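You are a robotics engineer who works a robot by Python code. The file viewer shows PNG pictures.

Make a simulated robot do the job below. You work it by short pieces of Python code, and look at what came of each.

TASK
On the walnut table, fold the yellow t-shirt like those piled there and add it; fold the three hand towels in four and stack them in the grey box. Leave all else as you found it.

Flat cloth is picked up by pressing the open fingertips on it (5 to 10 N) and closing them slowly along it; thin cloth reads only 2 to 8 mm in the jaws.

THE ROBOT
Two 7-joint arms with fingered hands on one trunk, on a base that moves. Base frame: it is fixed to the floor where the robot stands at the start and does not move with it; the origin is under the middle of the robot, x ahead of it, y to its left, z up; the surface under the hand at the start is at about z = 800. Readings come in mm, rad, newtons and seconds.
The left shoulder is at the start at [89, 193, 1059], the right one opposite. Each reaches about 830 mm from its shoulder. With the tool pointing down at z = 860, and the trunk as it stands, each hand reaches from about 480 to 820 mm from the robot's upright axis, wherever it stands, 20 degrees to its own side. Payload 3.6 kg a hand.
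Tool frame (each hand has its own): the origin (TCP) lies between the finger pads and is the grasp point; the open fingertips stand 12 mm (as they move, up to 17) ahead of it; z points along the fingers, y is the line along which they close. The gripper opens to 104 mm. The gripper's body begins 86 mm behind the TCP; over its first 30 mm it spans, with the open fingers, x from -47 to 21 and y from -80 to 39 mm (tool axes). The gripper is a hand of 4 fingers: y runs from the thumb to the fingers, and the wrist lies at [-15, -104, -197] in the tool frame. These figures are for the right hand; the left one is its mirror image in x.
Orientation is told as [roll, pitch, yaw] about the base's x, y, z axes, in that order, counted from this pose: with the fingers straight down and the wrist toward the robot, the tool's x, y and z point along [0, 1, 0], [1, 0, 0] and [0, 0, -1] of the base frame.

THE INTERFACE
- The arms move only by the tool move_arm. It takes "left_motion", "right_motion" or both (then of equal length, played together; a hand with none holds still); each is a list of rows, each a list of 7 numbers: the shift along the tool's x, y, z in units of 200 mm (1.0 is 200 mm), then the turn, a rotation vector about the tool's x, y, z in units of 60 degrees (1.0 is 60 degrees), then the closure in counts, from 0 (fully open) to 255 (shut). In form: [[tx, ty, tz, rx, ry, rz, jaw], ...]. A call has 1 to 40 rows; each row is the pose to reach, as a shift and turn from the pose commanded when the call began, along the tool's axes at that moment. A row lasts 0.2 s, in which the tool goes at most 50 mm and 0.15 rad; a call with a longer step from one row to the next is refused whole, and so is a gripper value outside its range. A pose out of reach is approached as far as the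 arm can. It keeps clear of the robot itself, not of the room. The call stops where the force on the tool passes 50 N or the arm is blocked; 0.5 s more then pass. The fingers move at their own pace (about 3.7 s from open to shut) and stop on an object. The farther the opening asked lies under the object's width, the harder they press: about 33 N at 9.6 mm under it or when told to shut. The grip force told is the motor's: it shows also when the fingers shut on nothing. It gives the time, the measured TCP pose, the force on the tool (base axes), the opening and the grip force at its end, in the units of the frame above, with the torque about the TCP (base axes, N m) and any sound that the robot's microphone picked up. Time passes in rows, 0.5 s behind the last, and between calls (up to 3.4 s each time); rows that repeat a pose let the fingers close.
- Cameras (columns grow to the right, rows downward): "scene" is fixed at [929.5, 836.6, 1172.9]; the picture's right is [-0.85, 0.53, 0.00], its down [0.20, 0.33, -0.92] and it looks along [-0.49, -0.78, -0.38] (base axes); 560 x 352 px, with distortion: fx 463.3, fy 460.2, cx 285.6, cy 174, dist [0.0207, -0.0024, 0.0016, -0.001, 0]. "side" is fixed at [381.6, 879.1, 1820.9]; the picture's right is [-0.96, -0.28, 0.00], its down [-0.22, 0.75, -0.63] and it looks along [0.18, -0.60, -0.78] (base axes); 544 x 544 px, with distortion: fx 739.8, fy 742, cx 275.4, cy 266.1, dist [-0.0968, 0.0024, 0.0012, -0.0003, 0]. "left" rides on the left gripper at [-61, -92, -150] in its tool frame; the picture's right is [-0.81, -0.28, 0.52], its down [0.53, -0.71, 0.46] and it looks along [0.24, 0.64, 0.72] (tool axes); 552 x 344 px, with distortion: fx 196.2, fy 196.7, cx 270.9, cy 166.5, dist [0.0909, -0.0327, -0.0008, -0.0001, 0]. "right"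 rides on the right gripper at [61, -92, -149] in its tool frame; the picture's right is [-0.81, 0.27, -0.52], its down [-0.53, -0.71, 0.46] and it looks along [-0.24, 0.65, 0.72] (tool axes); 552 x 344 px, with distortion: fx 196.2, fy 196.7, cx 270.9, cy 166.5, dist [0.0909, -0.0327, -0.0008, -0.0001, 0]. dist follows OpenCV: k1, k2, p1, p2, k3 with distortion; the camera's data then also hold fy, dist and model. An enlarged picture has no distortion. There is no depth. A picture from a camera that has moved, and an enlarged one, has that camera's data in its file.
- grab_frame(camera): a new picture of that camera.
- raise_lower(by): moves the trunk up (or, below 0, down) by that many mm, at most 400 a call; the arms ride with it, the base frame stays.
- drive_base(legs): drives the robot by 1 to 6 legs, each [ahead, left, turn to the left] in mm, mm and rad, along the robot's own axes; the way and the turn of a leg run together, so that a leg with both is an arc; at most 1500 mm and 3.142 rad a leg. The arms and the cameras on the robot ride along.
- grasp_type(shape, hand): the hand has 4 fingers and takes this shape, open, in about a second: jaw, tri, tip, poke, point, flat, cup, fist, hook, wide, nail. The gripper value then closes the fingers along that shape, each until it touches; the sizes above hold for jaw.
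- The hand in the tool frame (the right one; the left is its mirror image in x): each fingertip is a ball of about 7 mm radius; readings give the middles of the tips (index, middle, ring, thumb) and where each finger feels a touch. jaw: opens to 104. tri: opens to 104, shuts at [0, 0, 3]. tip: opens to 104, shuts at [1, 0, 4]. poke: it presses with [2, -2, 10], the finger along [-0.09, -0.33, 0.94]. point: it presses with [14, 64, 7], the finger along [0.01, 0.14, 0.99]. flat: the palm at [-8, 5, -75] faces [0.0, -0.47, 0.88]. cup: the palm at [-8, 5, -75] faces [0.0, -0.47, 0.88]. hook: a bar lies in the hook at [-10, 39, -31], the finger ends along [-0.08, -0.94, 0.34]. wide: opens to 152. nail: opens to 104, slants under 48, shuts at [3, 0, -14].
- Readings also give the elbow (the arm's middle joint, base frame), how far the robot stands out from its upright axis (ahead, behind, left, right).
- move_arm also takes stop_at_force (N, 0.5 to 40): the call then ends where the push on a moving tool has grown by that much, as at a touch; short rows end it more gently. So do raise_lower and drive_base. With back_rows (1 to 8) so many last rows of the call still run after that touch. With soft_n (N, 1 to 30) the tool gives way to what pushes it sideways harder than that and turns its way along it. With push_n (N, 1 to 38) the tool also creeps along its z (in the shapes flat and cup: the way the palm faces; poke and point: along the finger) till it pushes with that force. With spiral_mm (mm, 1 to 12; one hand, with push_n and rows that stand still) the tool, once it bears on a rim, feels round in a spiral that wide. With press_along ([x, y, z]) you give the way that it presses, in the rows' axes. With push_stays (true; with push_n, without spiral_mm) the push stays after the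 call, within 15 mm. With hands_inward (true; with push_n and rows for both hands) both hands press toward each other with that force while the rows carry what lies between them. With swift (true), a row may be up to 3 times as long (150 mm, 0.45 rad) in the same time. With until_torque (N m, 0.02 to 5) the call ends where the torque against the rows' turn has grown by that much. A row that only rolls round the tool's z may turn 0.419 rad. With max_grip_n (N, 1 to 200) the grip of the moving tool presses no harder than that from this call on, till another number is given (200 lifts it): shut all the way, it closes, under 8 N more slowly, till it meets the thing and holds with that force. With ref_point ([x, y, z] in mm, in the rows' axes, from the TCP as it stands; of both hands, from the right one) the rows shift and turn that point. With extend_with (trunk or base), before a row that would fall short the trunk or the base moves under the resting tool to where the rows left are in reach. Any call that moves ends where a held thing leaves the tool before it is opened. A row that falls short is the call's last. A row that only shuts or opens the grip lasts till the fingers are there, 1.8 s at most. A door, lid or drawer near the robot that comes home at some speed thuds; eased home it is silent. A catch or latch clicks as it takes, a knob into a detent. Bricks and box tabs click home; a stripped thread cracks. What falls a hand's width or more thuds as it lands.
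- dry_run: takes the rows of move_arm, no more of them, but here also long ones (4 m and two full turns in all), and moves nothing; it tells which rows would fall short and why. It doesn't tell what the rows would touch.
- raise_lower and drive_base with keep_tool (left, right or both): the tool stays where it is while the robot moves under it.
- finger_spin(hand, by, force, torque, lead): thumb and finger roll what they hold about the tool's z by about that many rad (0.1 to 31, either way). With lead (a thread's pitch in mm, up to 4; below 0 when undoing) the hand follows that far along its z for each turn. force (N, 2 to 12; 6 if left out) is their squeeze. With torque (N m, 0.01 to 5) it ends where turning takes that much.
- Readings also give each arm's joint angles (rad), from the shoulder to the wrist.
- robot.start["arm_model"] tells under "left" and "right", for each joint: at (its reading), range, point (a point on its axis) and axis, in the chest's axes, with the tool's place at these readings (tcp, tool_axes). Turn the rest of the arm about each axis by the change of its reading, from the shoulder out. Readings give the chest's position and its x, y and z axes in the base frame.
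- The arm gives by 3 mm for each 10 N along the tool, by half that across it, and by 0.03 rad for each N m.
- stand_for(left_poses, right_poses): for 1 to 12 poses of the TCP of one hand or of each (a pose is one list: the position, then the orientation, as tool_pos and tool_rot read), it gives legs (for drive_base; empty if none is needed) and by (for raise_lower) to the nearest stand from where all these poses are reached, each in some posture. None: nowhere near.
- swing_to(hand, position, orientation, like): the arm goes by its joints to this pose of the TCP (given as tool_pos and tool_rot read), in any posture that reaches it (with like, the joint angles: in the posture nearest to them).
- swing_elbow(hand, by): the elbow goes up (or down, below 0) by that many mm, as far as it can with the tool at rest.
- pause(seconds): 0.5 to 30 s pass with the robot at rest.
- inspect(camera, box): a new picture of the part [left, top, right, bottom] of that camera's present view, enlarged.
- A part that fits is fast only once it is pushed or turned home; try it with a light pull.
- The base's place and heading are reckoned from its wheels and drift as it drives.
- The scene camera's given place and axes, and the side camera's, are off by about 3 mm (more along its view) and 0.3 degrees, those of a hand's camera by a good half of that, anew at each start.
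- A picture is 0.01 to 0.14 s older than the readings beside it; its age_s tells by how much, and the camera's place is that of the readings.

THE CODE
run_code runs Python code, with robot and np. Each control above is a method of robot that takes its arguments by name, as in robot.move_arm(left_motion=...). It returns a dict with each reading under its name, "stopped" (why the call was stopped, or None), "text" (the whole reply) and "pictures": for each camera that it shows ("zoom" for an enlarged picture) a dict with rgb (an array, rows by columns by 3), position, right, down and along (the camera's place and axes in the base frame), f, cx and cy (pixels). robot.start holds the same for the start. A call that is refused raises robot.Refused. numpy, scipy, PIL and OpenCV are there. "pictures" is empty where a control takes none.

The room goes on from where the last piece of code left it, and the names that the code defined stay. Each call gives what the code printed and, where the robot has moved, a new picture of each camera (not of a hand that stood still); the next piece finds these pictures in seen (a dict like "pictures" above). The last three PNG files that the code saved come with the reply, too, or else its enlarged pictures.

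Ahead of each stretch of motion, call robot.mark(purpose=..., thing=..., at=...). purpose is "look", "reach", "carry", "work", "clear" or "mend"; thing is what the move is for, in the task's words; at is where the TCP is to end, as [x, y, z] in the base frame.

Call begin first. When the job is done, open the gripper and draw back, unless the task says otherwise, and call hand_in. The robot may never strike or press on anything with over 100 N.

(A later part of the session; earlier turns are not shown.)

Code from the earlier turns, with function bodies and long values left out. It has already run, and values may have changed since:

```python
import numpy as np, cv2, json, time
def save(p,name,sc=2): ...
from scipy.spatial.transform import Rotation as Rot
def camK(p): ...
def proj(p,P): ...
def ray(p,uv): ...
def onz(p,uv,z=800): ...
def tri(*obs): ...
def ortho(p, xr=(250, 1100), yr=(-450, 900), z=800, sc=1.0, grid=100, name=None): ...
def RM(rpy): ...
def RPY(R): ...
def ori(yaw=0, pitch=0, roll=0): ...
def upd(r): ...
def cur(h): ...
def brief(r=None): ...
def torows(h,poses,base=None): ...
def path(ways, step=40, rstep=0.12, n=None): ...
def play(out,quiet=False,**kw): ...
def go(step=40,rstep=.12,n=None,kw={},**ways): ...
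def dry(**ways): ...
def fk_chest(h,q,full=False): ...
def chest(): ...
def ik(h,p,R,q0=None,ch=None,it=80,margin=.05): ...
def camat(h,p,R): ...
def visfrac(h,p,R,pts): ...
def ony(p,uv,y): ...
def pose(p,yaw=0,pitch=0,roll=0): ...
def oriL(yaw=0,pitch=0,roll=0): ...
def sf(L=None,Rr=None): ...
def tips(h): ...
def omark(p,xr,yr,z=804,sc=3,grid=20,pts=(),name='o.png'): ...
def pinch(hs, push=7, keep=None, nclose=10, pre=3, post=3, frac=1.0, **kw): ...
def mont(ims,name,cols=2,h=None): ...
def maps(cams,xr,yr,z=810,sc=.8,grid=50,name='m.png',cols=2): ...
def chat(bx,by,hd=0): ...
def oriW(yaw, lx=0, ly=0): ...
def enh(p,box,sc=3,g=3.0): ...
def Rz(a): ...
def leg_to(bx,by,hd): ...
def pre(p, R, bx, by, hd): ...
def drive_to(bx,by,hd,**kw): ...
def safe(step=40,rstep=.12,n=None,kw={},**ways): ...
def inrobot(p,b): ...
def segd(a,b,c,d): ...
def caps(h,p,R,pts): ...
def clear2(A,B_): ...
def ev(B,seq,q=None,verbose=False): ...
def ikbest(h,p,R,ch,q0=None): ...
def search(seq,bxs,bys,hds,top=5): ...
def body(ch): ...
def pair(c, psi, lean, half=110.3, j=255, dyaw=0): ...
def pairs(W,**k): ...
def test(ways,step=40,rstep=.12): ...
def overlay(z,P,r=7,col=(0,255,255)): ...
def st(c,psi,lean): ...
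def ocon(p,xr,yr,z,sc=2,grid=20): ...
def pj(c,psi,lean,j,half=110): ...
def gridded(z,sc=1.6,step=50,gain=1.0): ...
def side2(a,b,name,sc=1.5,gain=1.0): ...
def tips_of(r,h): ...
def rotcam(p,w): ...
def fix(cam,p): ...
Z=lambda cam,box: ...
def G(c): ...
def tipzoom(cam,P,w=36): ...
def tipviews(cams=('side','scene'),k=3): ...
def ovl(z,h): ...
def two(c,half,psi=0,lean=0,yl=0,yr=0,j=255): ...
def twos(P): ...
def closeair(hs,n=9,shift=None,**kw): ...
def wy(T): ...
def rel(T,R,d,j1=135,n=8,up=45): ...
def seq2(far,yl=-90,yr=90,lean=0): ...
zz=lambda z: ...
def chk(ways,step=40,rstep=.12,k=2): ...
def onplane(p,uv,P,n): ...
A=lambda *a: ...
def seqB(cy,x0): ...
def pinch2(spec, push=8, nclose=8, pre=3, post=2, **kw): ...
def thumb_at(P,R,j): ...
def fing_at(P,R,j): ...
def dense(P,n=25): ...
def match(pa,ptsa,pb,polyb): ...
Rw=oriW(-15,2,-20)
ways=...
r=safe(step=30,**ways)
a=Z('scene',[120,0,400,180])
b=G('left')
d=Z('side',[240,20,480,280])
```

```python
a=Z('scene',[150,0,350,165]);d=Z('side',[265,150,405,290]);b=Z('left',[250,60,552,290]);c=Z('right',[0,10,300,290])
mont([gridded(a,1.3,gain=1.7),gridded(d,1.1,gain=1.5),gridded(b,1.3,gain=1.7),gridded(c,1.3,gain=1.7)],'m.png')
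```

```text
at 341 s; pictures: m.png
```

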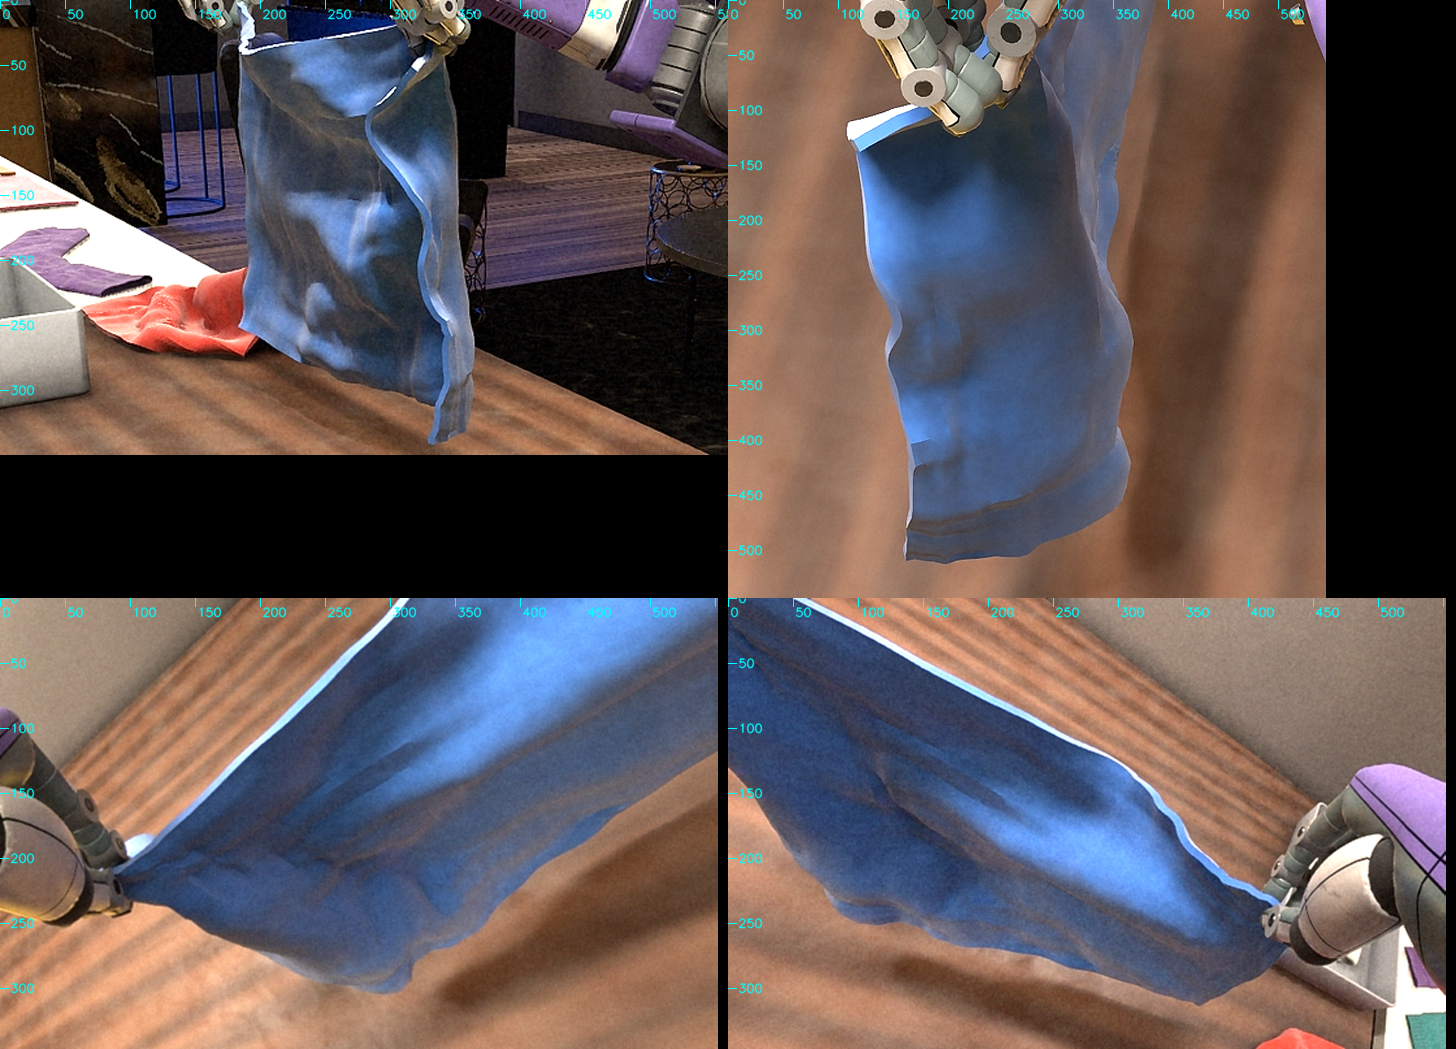

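```python
for n,o in[('TL',[(a,(283,92)),(d,(112,122))]),('BL',[(a,(331,340)),(d,(162,508))]),('BR',[(a,(186,252)),(c,(365,312))]),('BLfold',[(a,(359,332)),(d,(350,470))])]:
    X,e=tri(*o);print(n,np.round(X),np.round(e,1))
_=match(a,[(186,38),(215,33),(250,28),(290,22)],c,[(55,0),(150,50),(250,105),(300,130),(330,165),(360,205),(420,232)])
_=match(a,[(230,278),(270,293),(310,307)],c,[(365,312),(300,292),(250,275),(190,265),(125,250),(85,240)])
_=match(a,[(300,135),(325,165),(324,210),(340,250),(340,300)],d,[(115,140),(130,240),(152,300),(147,325),(165,390),(165,470),(162,508)])
```

```text
TL [ 568.  150. 1077.] [1.2 1.2]
BL [538. 167. 873.] [2.9 2.9]
BR [ 518. -200.  856.] [4.5 4.5]
BLfold [469. 103. 846.] [2.6 2.6]
(186, 38) [ 537. -106. 1097.] 0.2 [375. 212.]
(215, 33) [ 552.   -2. 1109.] 0.2 [262. 111.]
(250, 28) [ 542.   45. 1115.] 0.1 [175.  64.]
(290, 22) [ 529.   92. 1122.] 1.0 [55.  0.]
(230, 278) [509. -91. 851.] 0.3 [292. 289.]
(270, 293) [498. -18. 853.] 0.3 [235. 272.]
(310, 307) [483.  38. 852.] 0.4 [179. 262.]
(300, 135) [ 559.  163. 1044.] 0.3 [126. 215.]
(325, 165) [ 546.  178. 1022.] 0.1 [148. 290.]
(324, 210) [544. 174. 986.] 0.3 [153. 347.]
(340, 250) [536. 184. 954.] 0.3 [165. 423.]
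(340, 300) [535. 182. 911.] 0.3 [164. 486.]
at 341 s; pictures: none, as the robot has not moved
```

```python
robot.mark(purpose='work',thing='blue hand towel',at=[625,175,1085])
ways=dict(left=[((580,168,1112),oriW(6,0,10),255),((625,175,1088),oriW(10,0,10),255)],right=[((580,-145,1112),oriL(0,0),255),((625,-145,1088),oriL(0,0),255)])
r=safe(step=16,**ways);brief()
a=Z('scene',[90,0,330,190]);d=Z('side',[180,60,400,300]);b=Z('left',[250,0,552,290]);c=Z('right',[0,10,300,290])
mont([gridded(a,1.3,gain=1.7),gridded(d,1.1,gain=1.5),gridded(b,1.3,gain=1.7),gridded(c,1.3,gain=1.7)],'m.png')
```

```text
t 343.6 stopped None base [-100.5, -9.5, -0.007] trunk [-291.0, 245.0]
  left [625.4, 175.6, 1087.7] [9.9, -1.7, 9.7] F [-0.4, -0.7, -0.4] w 0.0 g 21.4 elb [285.0, 241.0, 1147.0]
  right [624.5, -144.5, 1087.2] [0.1, -0.2, -0.3] F [0.1, 0.5, 0.1] w 9.0 g 15.4 elb [276.0, -263.0, 1166.0]
at 345 s; pictures: scene, right, left, side, m.png
```

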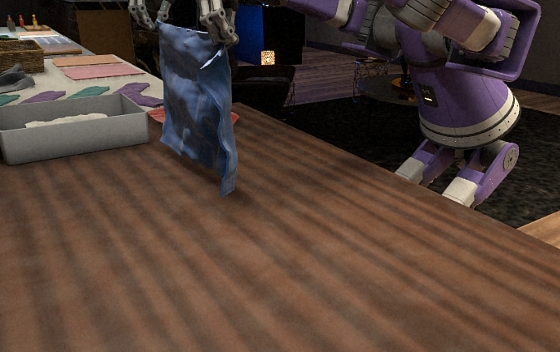

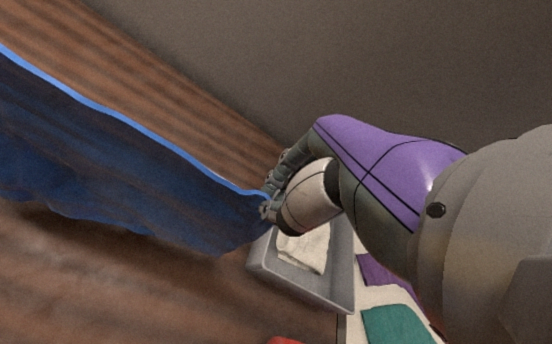

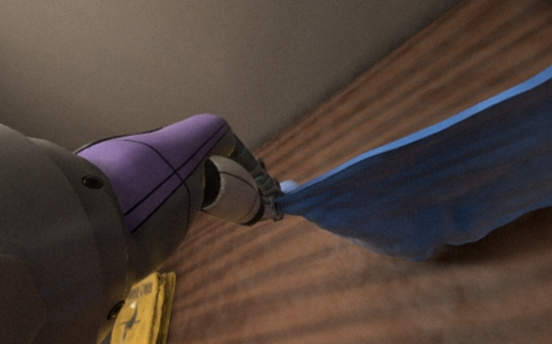

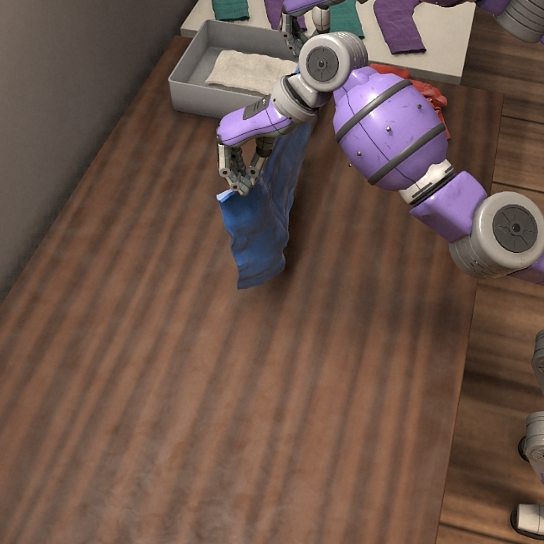

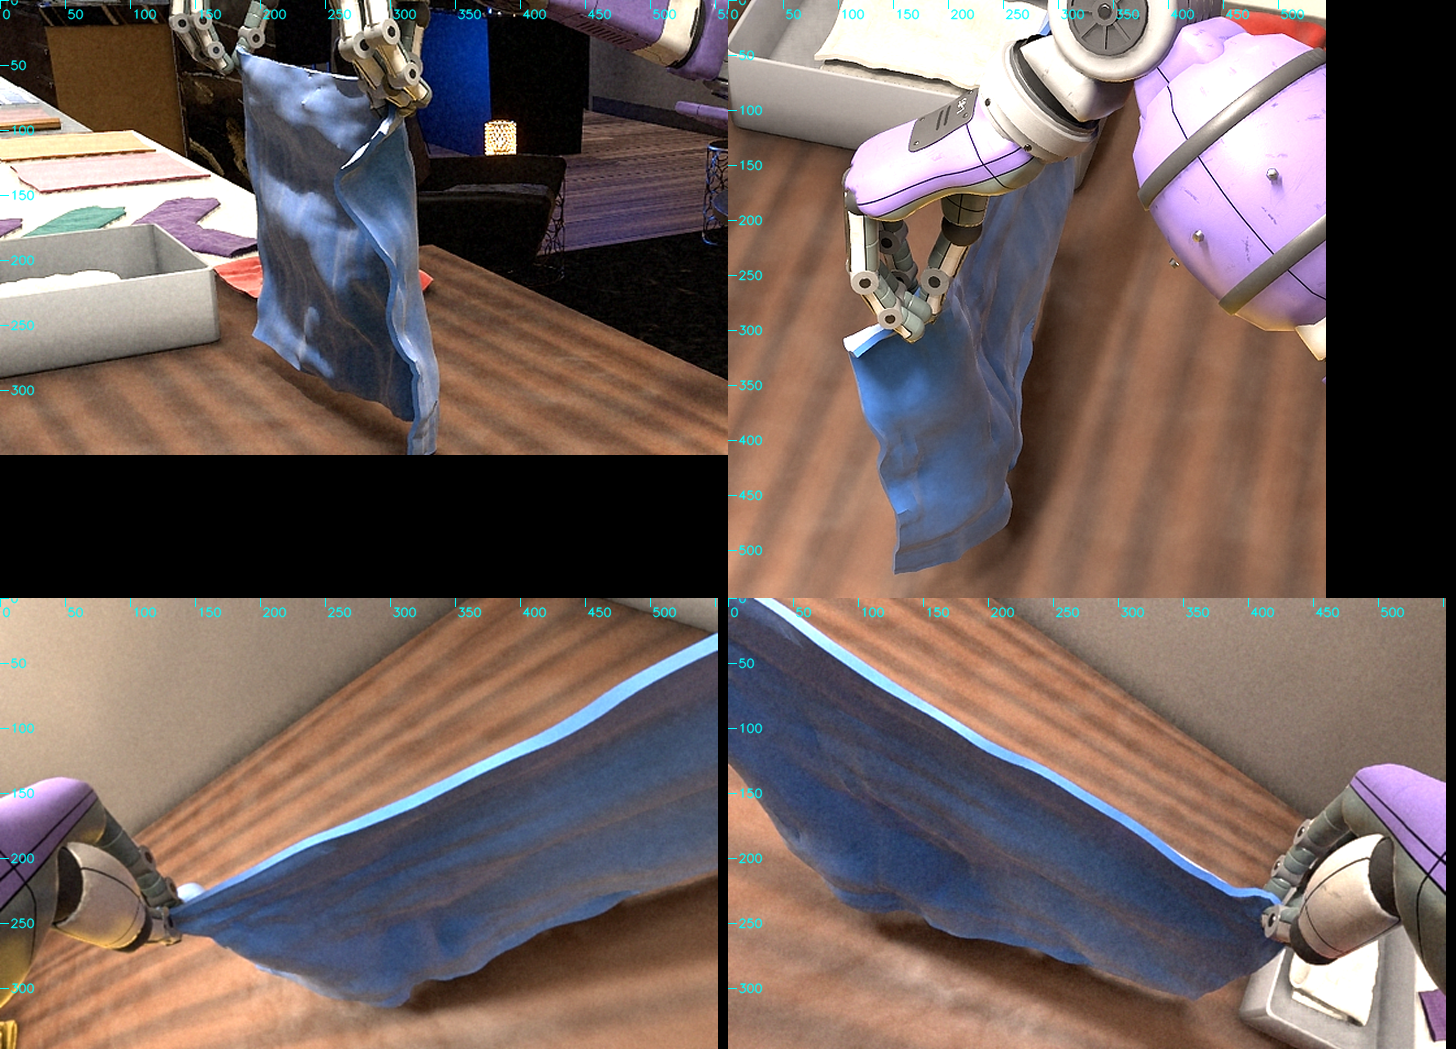

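```python
robot.mark(purpose='work',thing='blue hand towel',at=[372,174,822])
P=[(612,1064),(535,984),(450,897),(392,842),(374,823)]
ways=dict(left=[((x,174,z),oriW(yw,lx,ly),255) for (x,z),yw,lx,ly in zip(P,[10,10,10,10,10],[0,0,0,0,0],[10,10,8,5,3])],
          right=[((x,-144,z),oriL(0,pt),255) for (x,z),pt in zip(P,[0,0,0,0,0])])
print(chk(ways,28))
r=safe(step=28,**ways);brief()
a=Z('scene',[150,90,400,240]);b=G('left');c=G('right');d=Z('side',[260,140,480,350])
mont([gridded(a,1.3,gain=1.4),gridded(d,1.1,gain=1.3)],'m.png')
maps(['side','scene','left','right'],(300,680),(-240,260),z=804,sc=1.3,grid=20,name='o.png')
```

```text
(15, (0, 101, 922), 'every row is in reach\nleft fingertips at the last pose, as now bent (base frame): [[380.0, 167.0, 818.0], [370.0, 182.0, 823.0], [368.0, 200.0, 825.0], [369.0, 173.0, 819.0]]\nright fingertips at the last pose, as now bent (base frame): [[384.0, -139.0, 822.0], [384.0, -157.0, 821.0], [379.0, -173.0, 825.0], [369.0, -144.0, 825.0]]')
t 349.9 stopped None base [-100.5, -9.5, -0.007] trunk [-291.0, 245.0]
  left [373.8, 173.2, 823.4] [2.8, -0.4, 10.1] F [-0.4, -0.5, 0.2] w 0.0 g 21.6 elb [167.0, 430.0, 993.0]
  right [372.6, -145.1, 824.1] [0.1, 0.4, 0.2] F [0.4, -0.1, 0.3] w 9.0 g 15.1 elb [193.0, -439.0, 1045.0]
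at 350 s; pictures: scene, right, left, side, m.png, o.png
```

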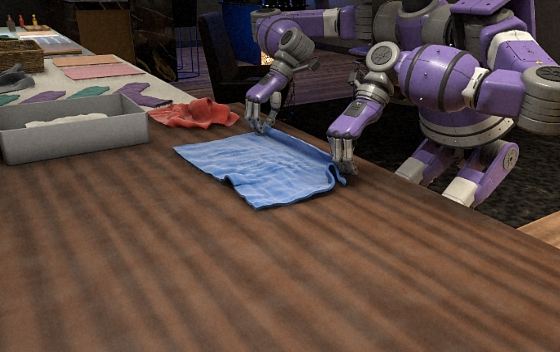

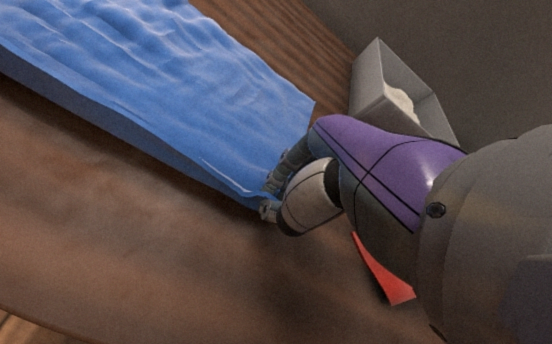

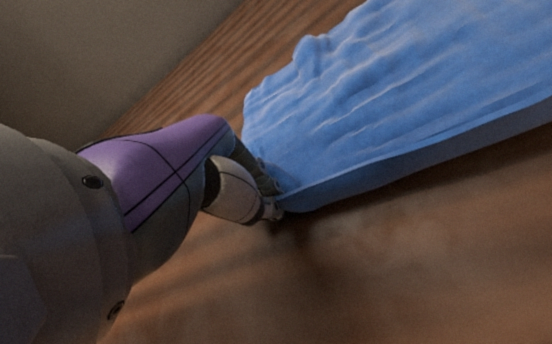

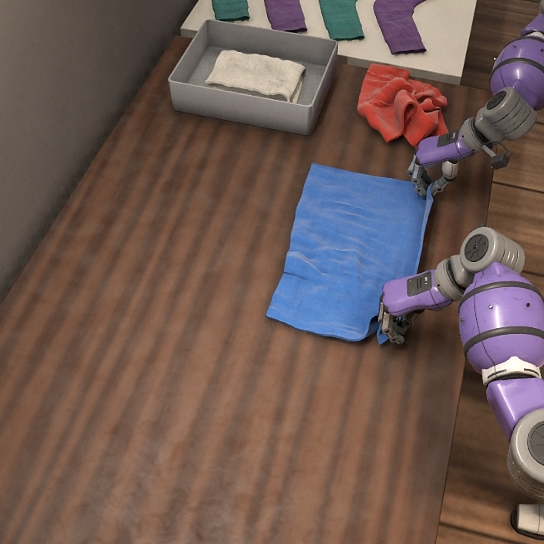

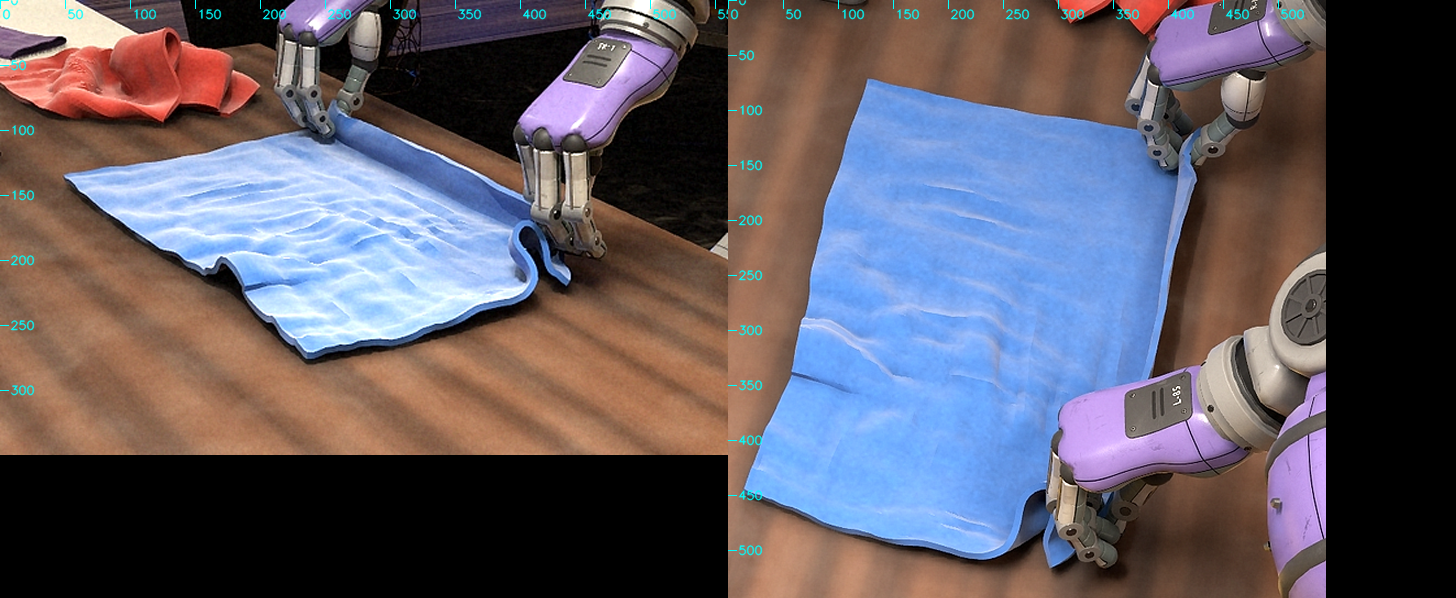

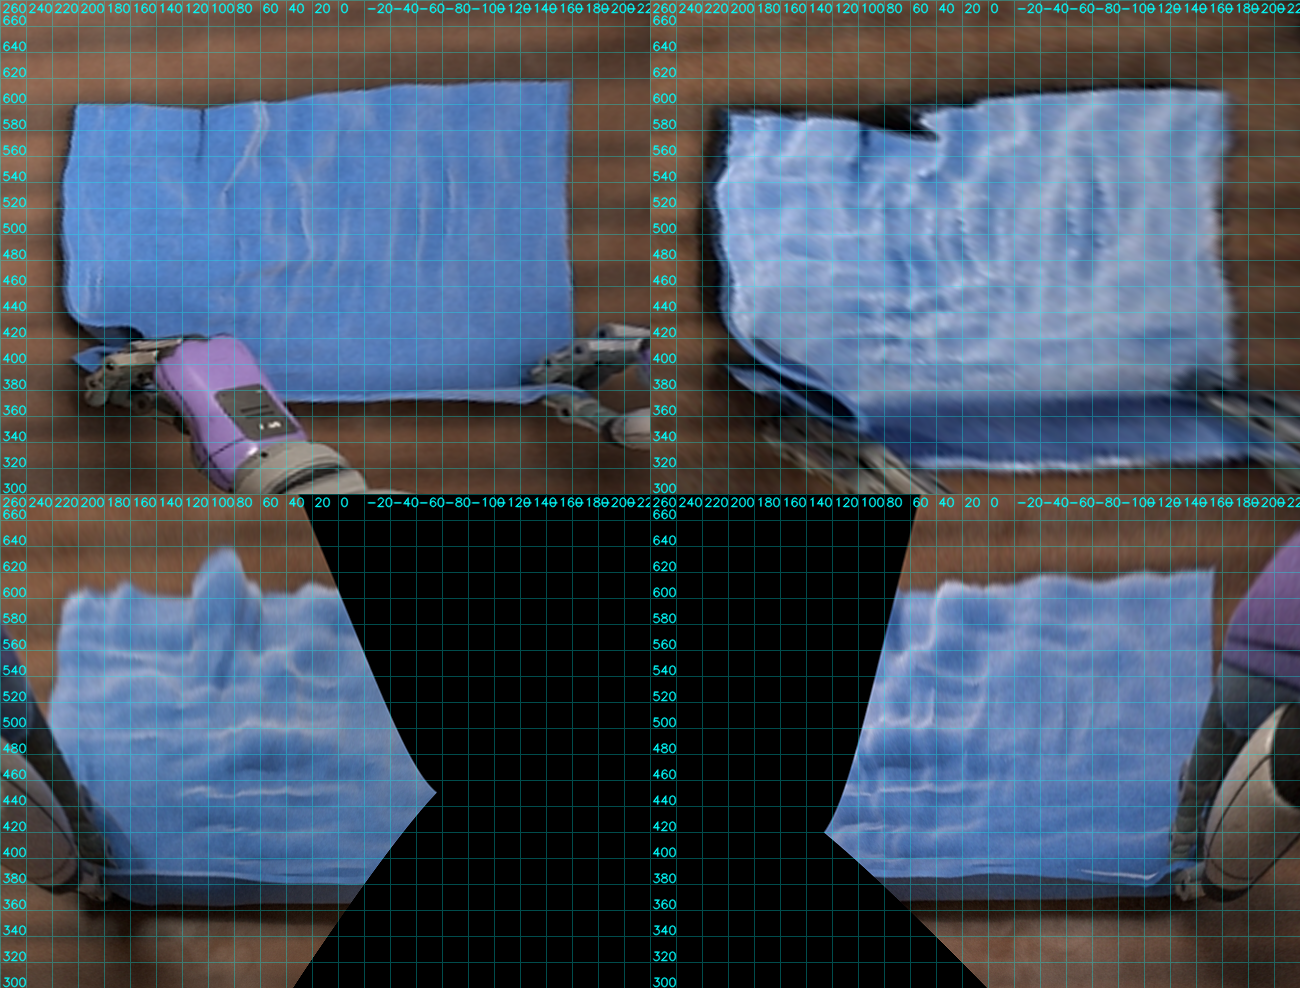

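```python
robot.mark(purpose='mend',thing='blue hand towel',at=[345,180,862])
Ra=oriL(32,6)
out=path(dict(left=[((353,170,820),Ra,255)]),step=10,rstep=.1)
o=out['left'];T=o[-1][0]
o+=[(T+np.array([-14,-4,4])*i/7,Ra,255-100*i/7) for i in range(1,8)]
o+=[(T+np.array(d),R_,155) for d,R_ in[((-14,-2,14),oriL(28,5)),((-12,4,30),oriL(22,3)),((-8,10,42),oriL(16,1))]]
print(robot.dry_run(left_motion=torows('left',o))['text'][:200])
r=play({'left':o},quiet=True);brief()
a=Z('scene',[280,130,390,210]);b=Z('left',[200,100,420,320]);d=Z('side',[340,290,430,370])
mont([gridded(a,1.2,gain=1.4),gridded(d,1.0,gain=1.3),gridded(b,1.2,gain=1.5)],'m.png')
maps([d,b],(290,470),(100,260),z=804,sc=3,grid=20,name='o.png')
```

```text
every row is in reach
left fingertips at the last pose, as now bent (base frame): [[352.0, 174.0, 857.0], [340.0, 188.0, 861.0], [336.0, 206.0, 862.0], [340.0, 179.0, 858.0]]
t 353.4 stopped None base [-100.5, -9.5, -0.007] trunk [-291.0, 245.0]
  left [345.0, 179.3, 862.5] [0.1, 0.8, 15.7] F [-0.2, -1.5, -0.4] w 41.2 g 0.0 elb [161.0, 440.0, 1021.0]
  right [372.8, -144.8, 824.6] [0.1, 0.4, 0.3] F [0.1, 0.9, 0.4] w 8.7 g 15.1 elb [193.0, -439.0, 1045.0]
at 353 s; pictures: scene, left, side, m.png, o.png
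```

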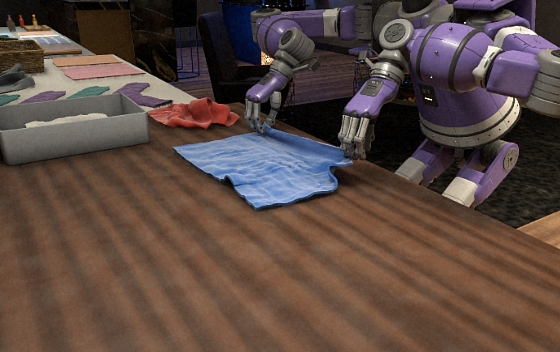

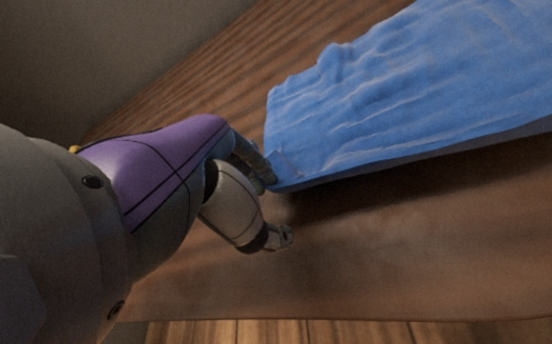

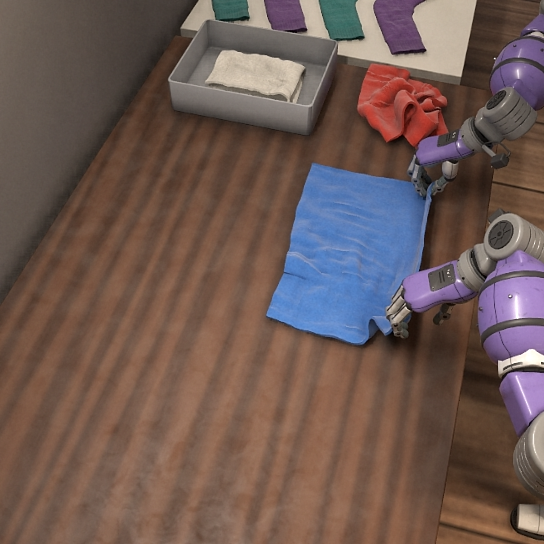

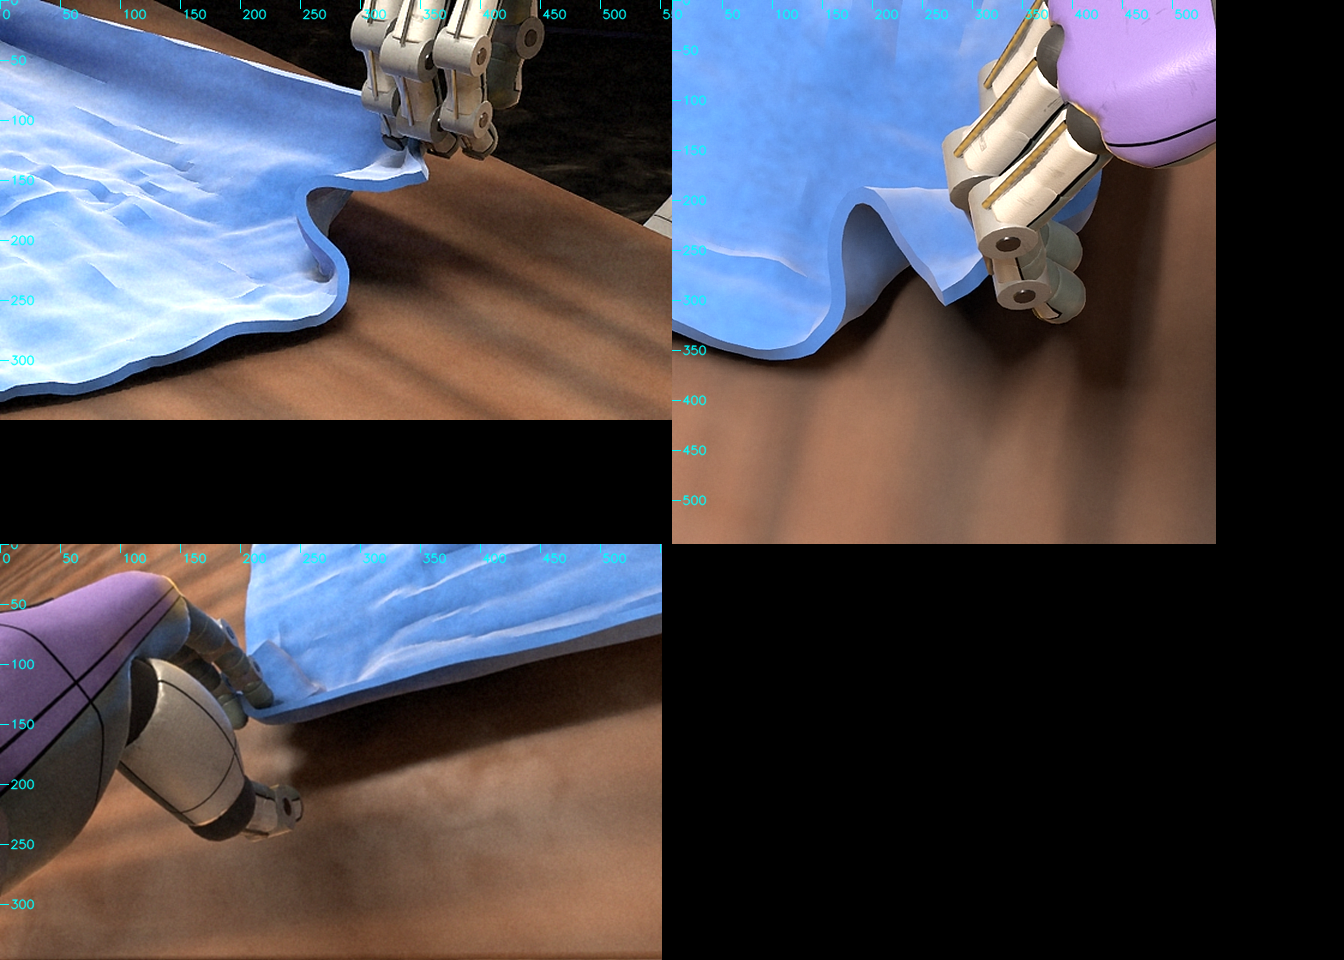

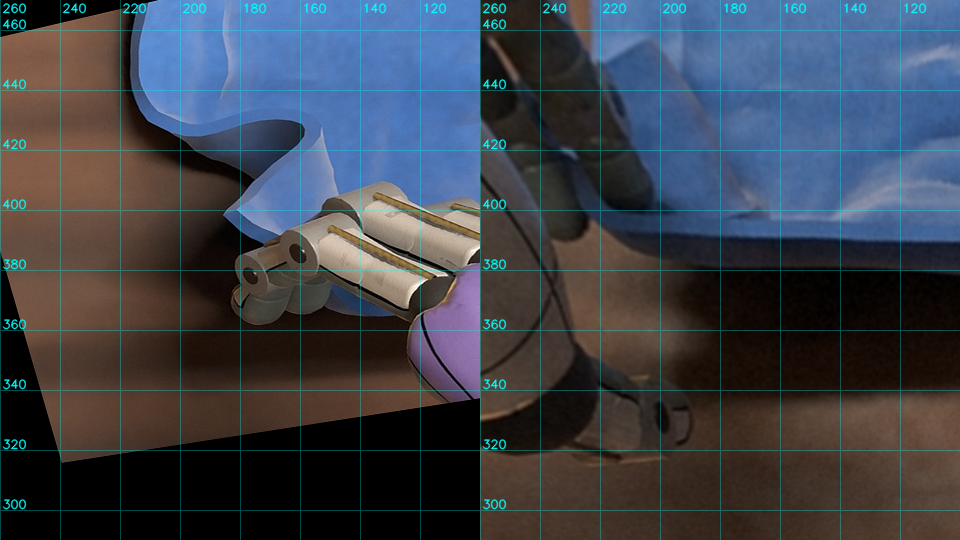

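```python
robot.mark(purpose='work',thing='blue hand towel',at=[520,172,905])
pl,Rl=cur('left');pr,Rr_=cur('right')
# close while starting to rise
Ra=oriL(35,0)
n=8
ol=[(pl+np.array([22,-3,8])*i/n,Rot.from_euler('z',np.radians(10*i/n)).as_matrix()@Rl,155+100*i/n) for i in range(1,n+1)]
orr=[(pr+np.array([8,0,45])*i/n,Rr_,255) for i in range(1,n+1)]
r=play({'left':ol,'right':orr},quiet=True,max_grip_n=15);brief()
ways=dict(left=[((420,172,915),Ra,255),((510,172,908),Ra,255)],right=[((432,-145,915),oriL(0,0),255),((520,-145,908),oriL(0,0),255)])
r=safe(step=24,**ways);brief()
a=Z('scene',[190,80,360,220]);b=Z('left',[200,60,460,320]);d=Z('side',[255,240,405,370])
mont([gridded(a,1.2,gain=1.4),gridded(d,1.0,gain=1.3),gridded(b,1.2,gain=1.5)],'m.png')
maps(['side','scene','left','right'],(400,680),(-240,260),z=804,sc=1.3,grid=20,name='o.png')
```

```text
t 355.5 stopped None base [-100.5, -9.5, -0.007] trunk [-291.0, 245.0]
  left [367.6, 176.2, 870.2] [0.1, 1.0, 26.0] F [-0.4, -0.4, -0.2] w 0.0 g 0.0 elb [190.0, 418.0, 1017.0]
  right [380.5, -144.7, 869.7] [0.1, 0.4, 0.3] F [0.1, 0.4, -0.2] w 8.7 g 15.1 elb [195.0, -438.0, 1065.0]
t 358.6 stopped None base [-100.5, -9.5, -0.007] trunk [-291.0, 245.0]
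  left [508.8, 172.0, 907.8] [-0.1, -0.3, 35.0] F [-0.4, -0.3, 0.1] w 0.0 g 14.9 elb [248.0, 359.0, 1067.0]
  right [520.6, -145.9, 908.5] [-0.2, -0.1, -0.3] F [0.1, 0.1, 0.0] w 8.7 g 15.3 elb [239.0, -388.0, 1083.0]
at 359 s; pictures: scene, right, left, side, m.png, o.png
```

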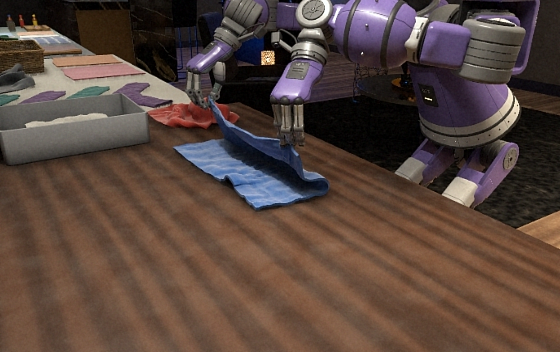

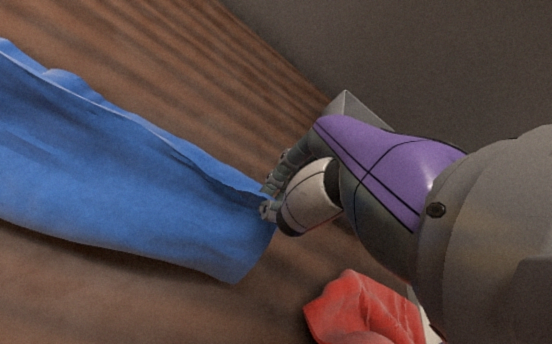

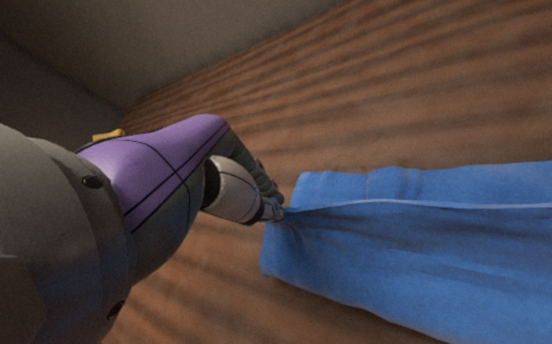

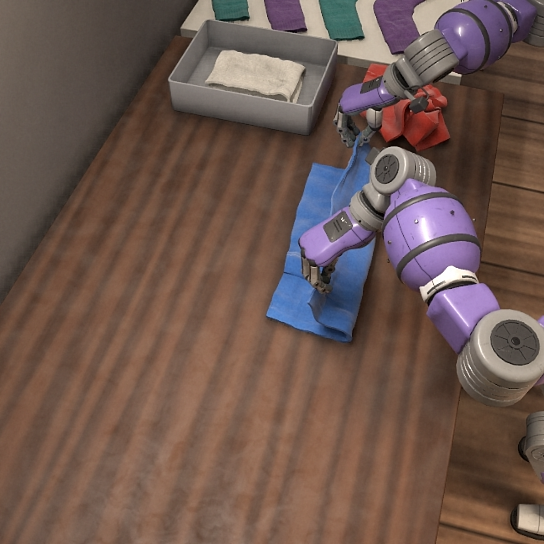

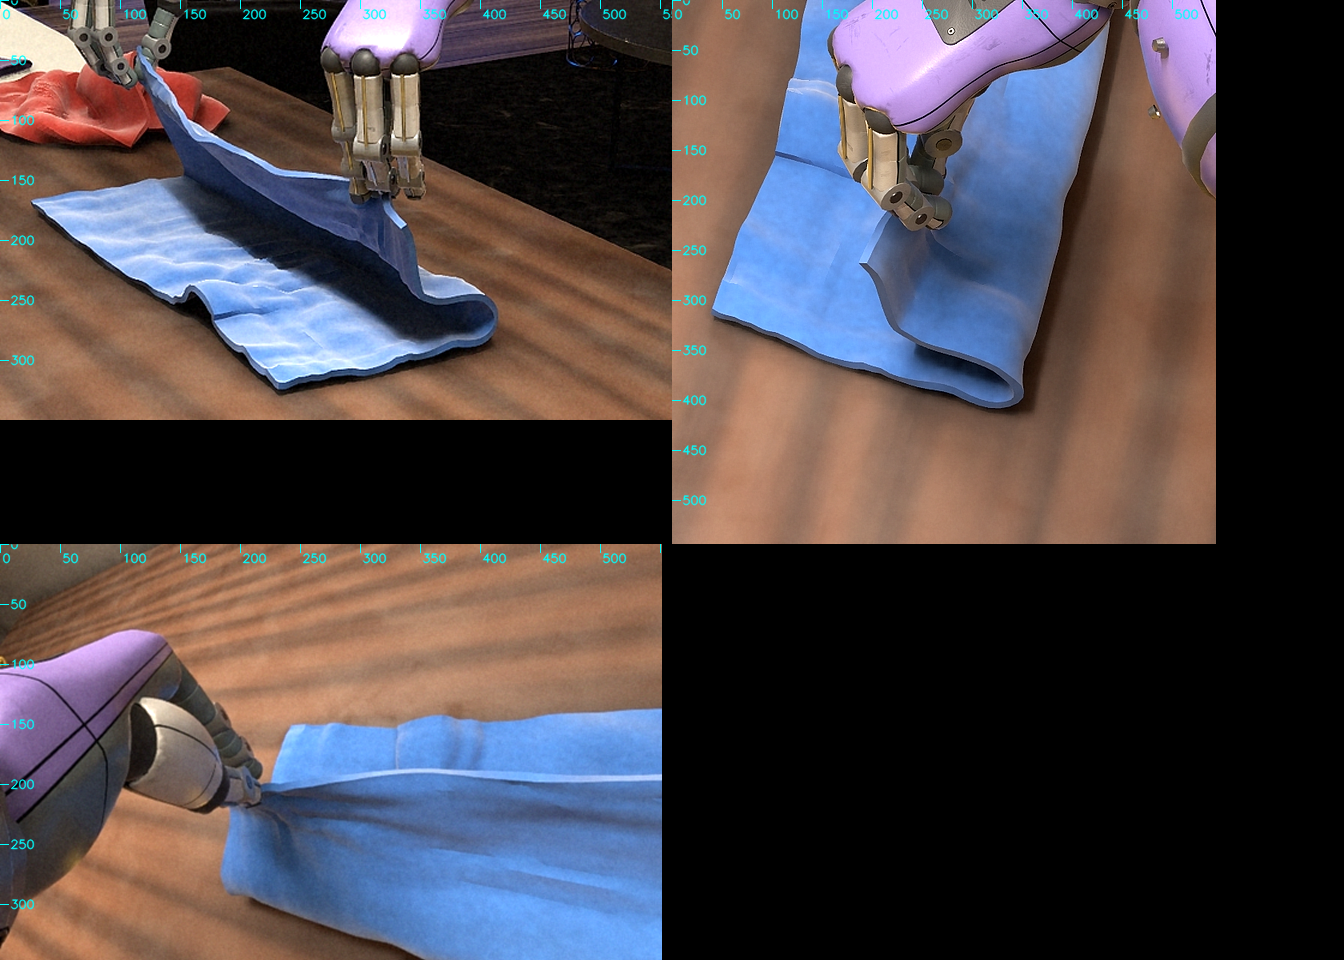

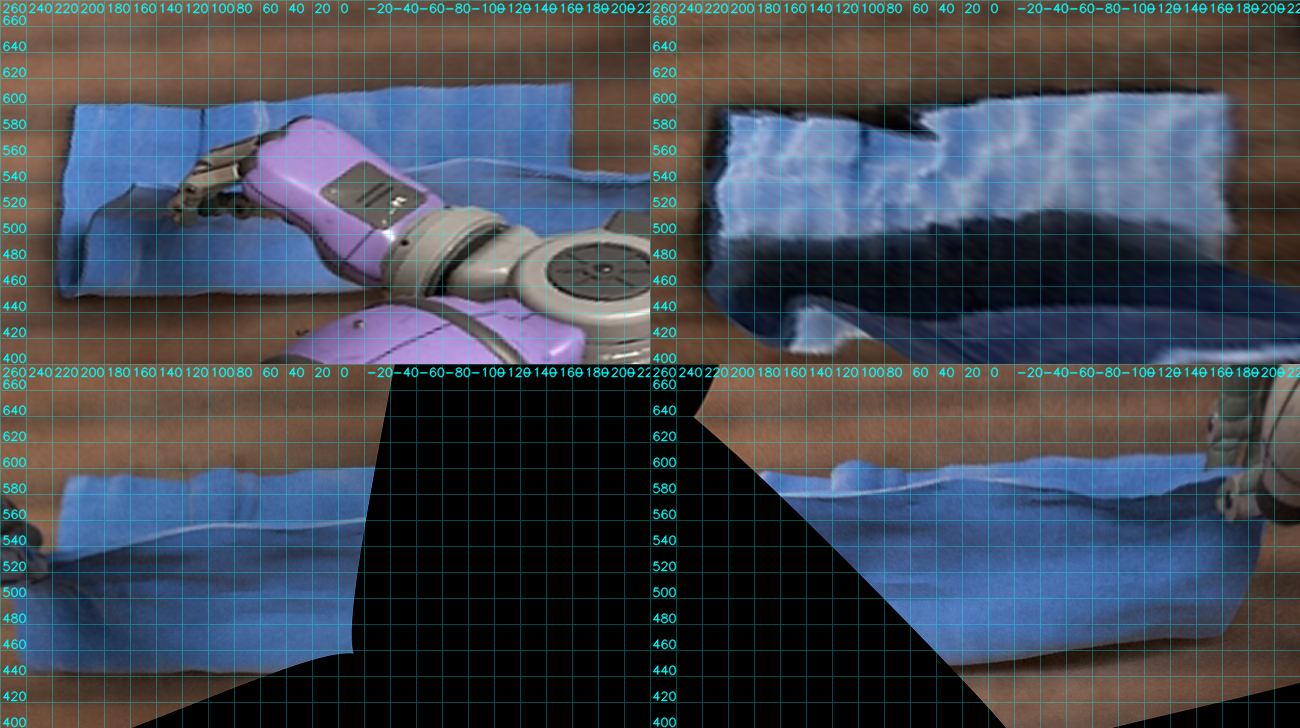

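```python
print(tri((a,(336,188)),(d,(190,263))),np.round(tips('left')))
robot.mark(purpose='work',thing='blue hand towel',at=[586,173,822])
Ra=oriL(35,-4)
ways=dict(left=[((556,173,872),Ra,255),((578,173,838),Ra,255),((584,173,824),Ra,255)],right=[((562,-148,872),oriL(2,2),255),((584,-148,838),oriL(2,4),255),((590,-148,822),oriL(2,5),255)])
r=safe(step=20,**ways);brief()
a=Z('scene',[150,110,350,235]);b=Z('left',[200,100,400,300]);d=Z('side',[240,240,390,370]);c=Z('right',[140,120,340,320])
mont([gridded(a,1.2,gain=1.4),gridded(d,1.0,gain=1.3),gridded(b,1.2,gain=1.5),gridded(c,1.2,gain=1.5)],'m.png')
maps(['side','scene','left','right'],(400,680),(-240,260),z=808,sc=1.3,grid=20,name='o.png')
```

```text
(array([523.22640621, 223.37979305, 896.99327585]), [0.8806234985854368, 0.8806234985854375]) [[516. 172. 902.]
 [501. 178. 905.]
 [493. 195. 909.]
 [504. 169. 904.]]
t 360.7 stopped None base [-100.5, -9.5, -0.007] trunk [-291.0, 245.0]
  left [584.0, 173.1, 824.2] [0.2, -3.6, 35.0] F [-1.0, -0.4, 1.3] w 0.0 g 14.8 elb [270.0, 317.0, 1030.0]
  right [589.5, -147.0, 821.9] [0.0, 5.0, 2.1] F [0.6, 0.1, 0.2] w 8.7 g 15.1 elb [270.0, -336.0, 1041.0]
at 361 s; pictures: scene, right, left, side, m.png, o.png
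```

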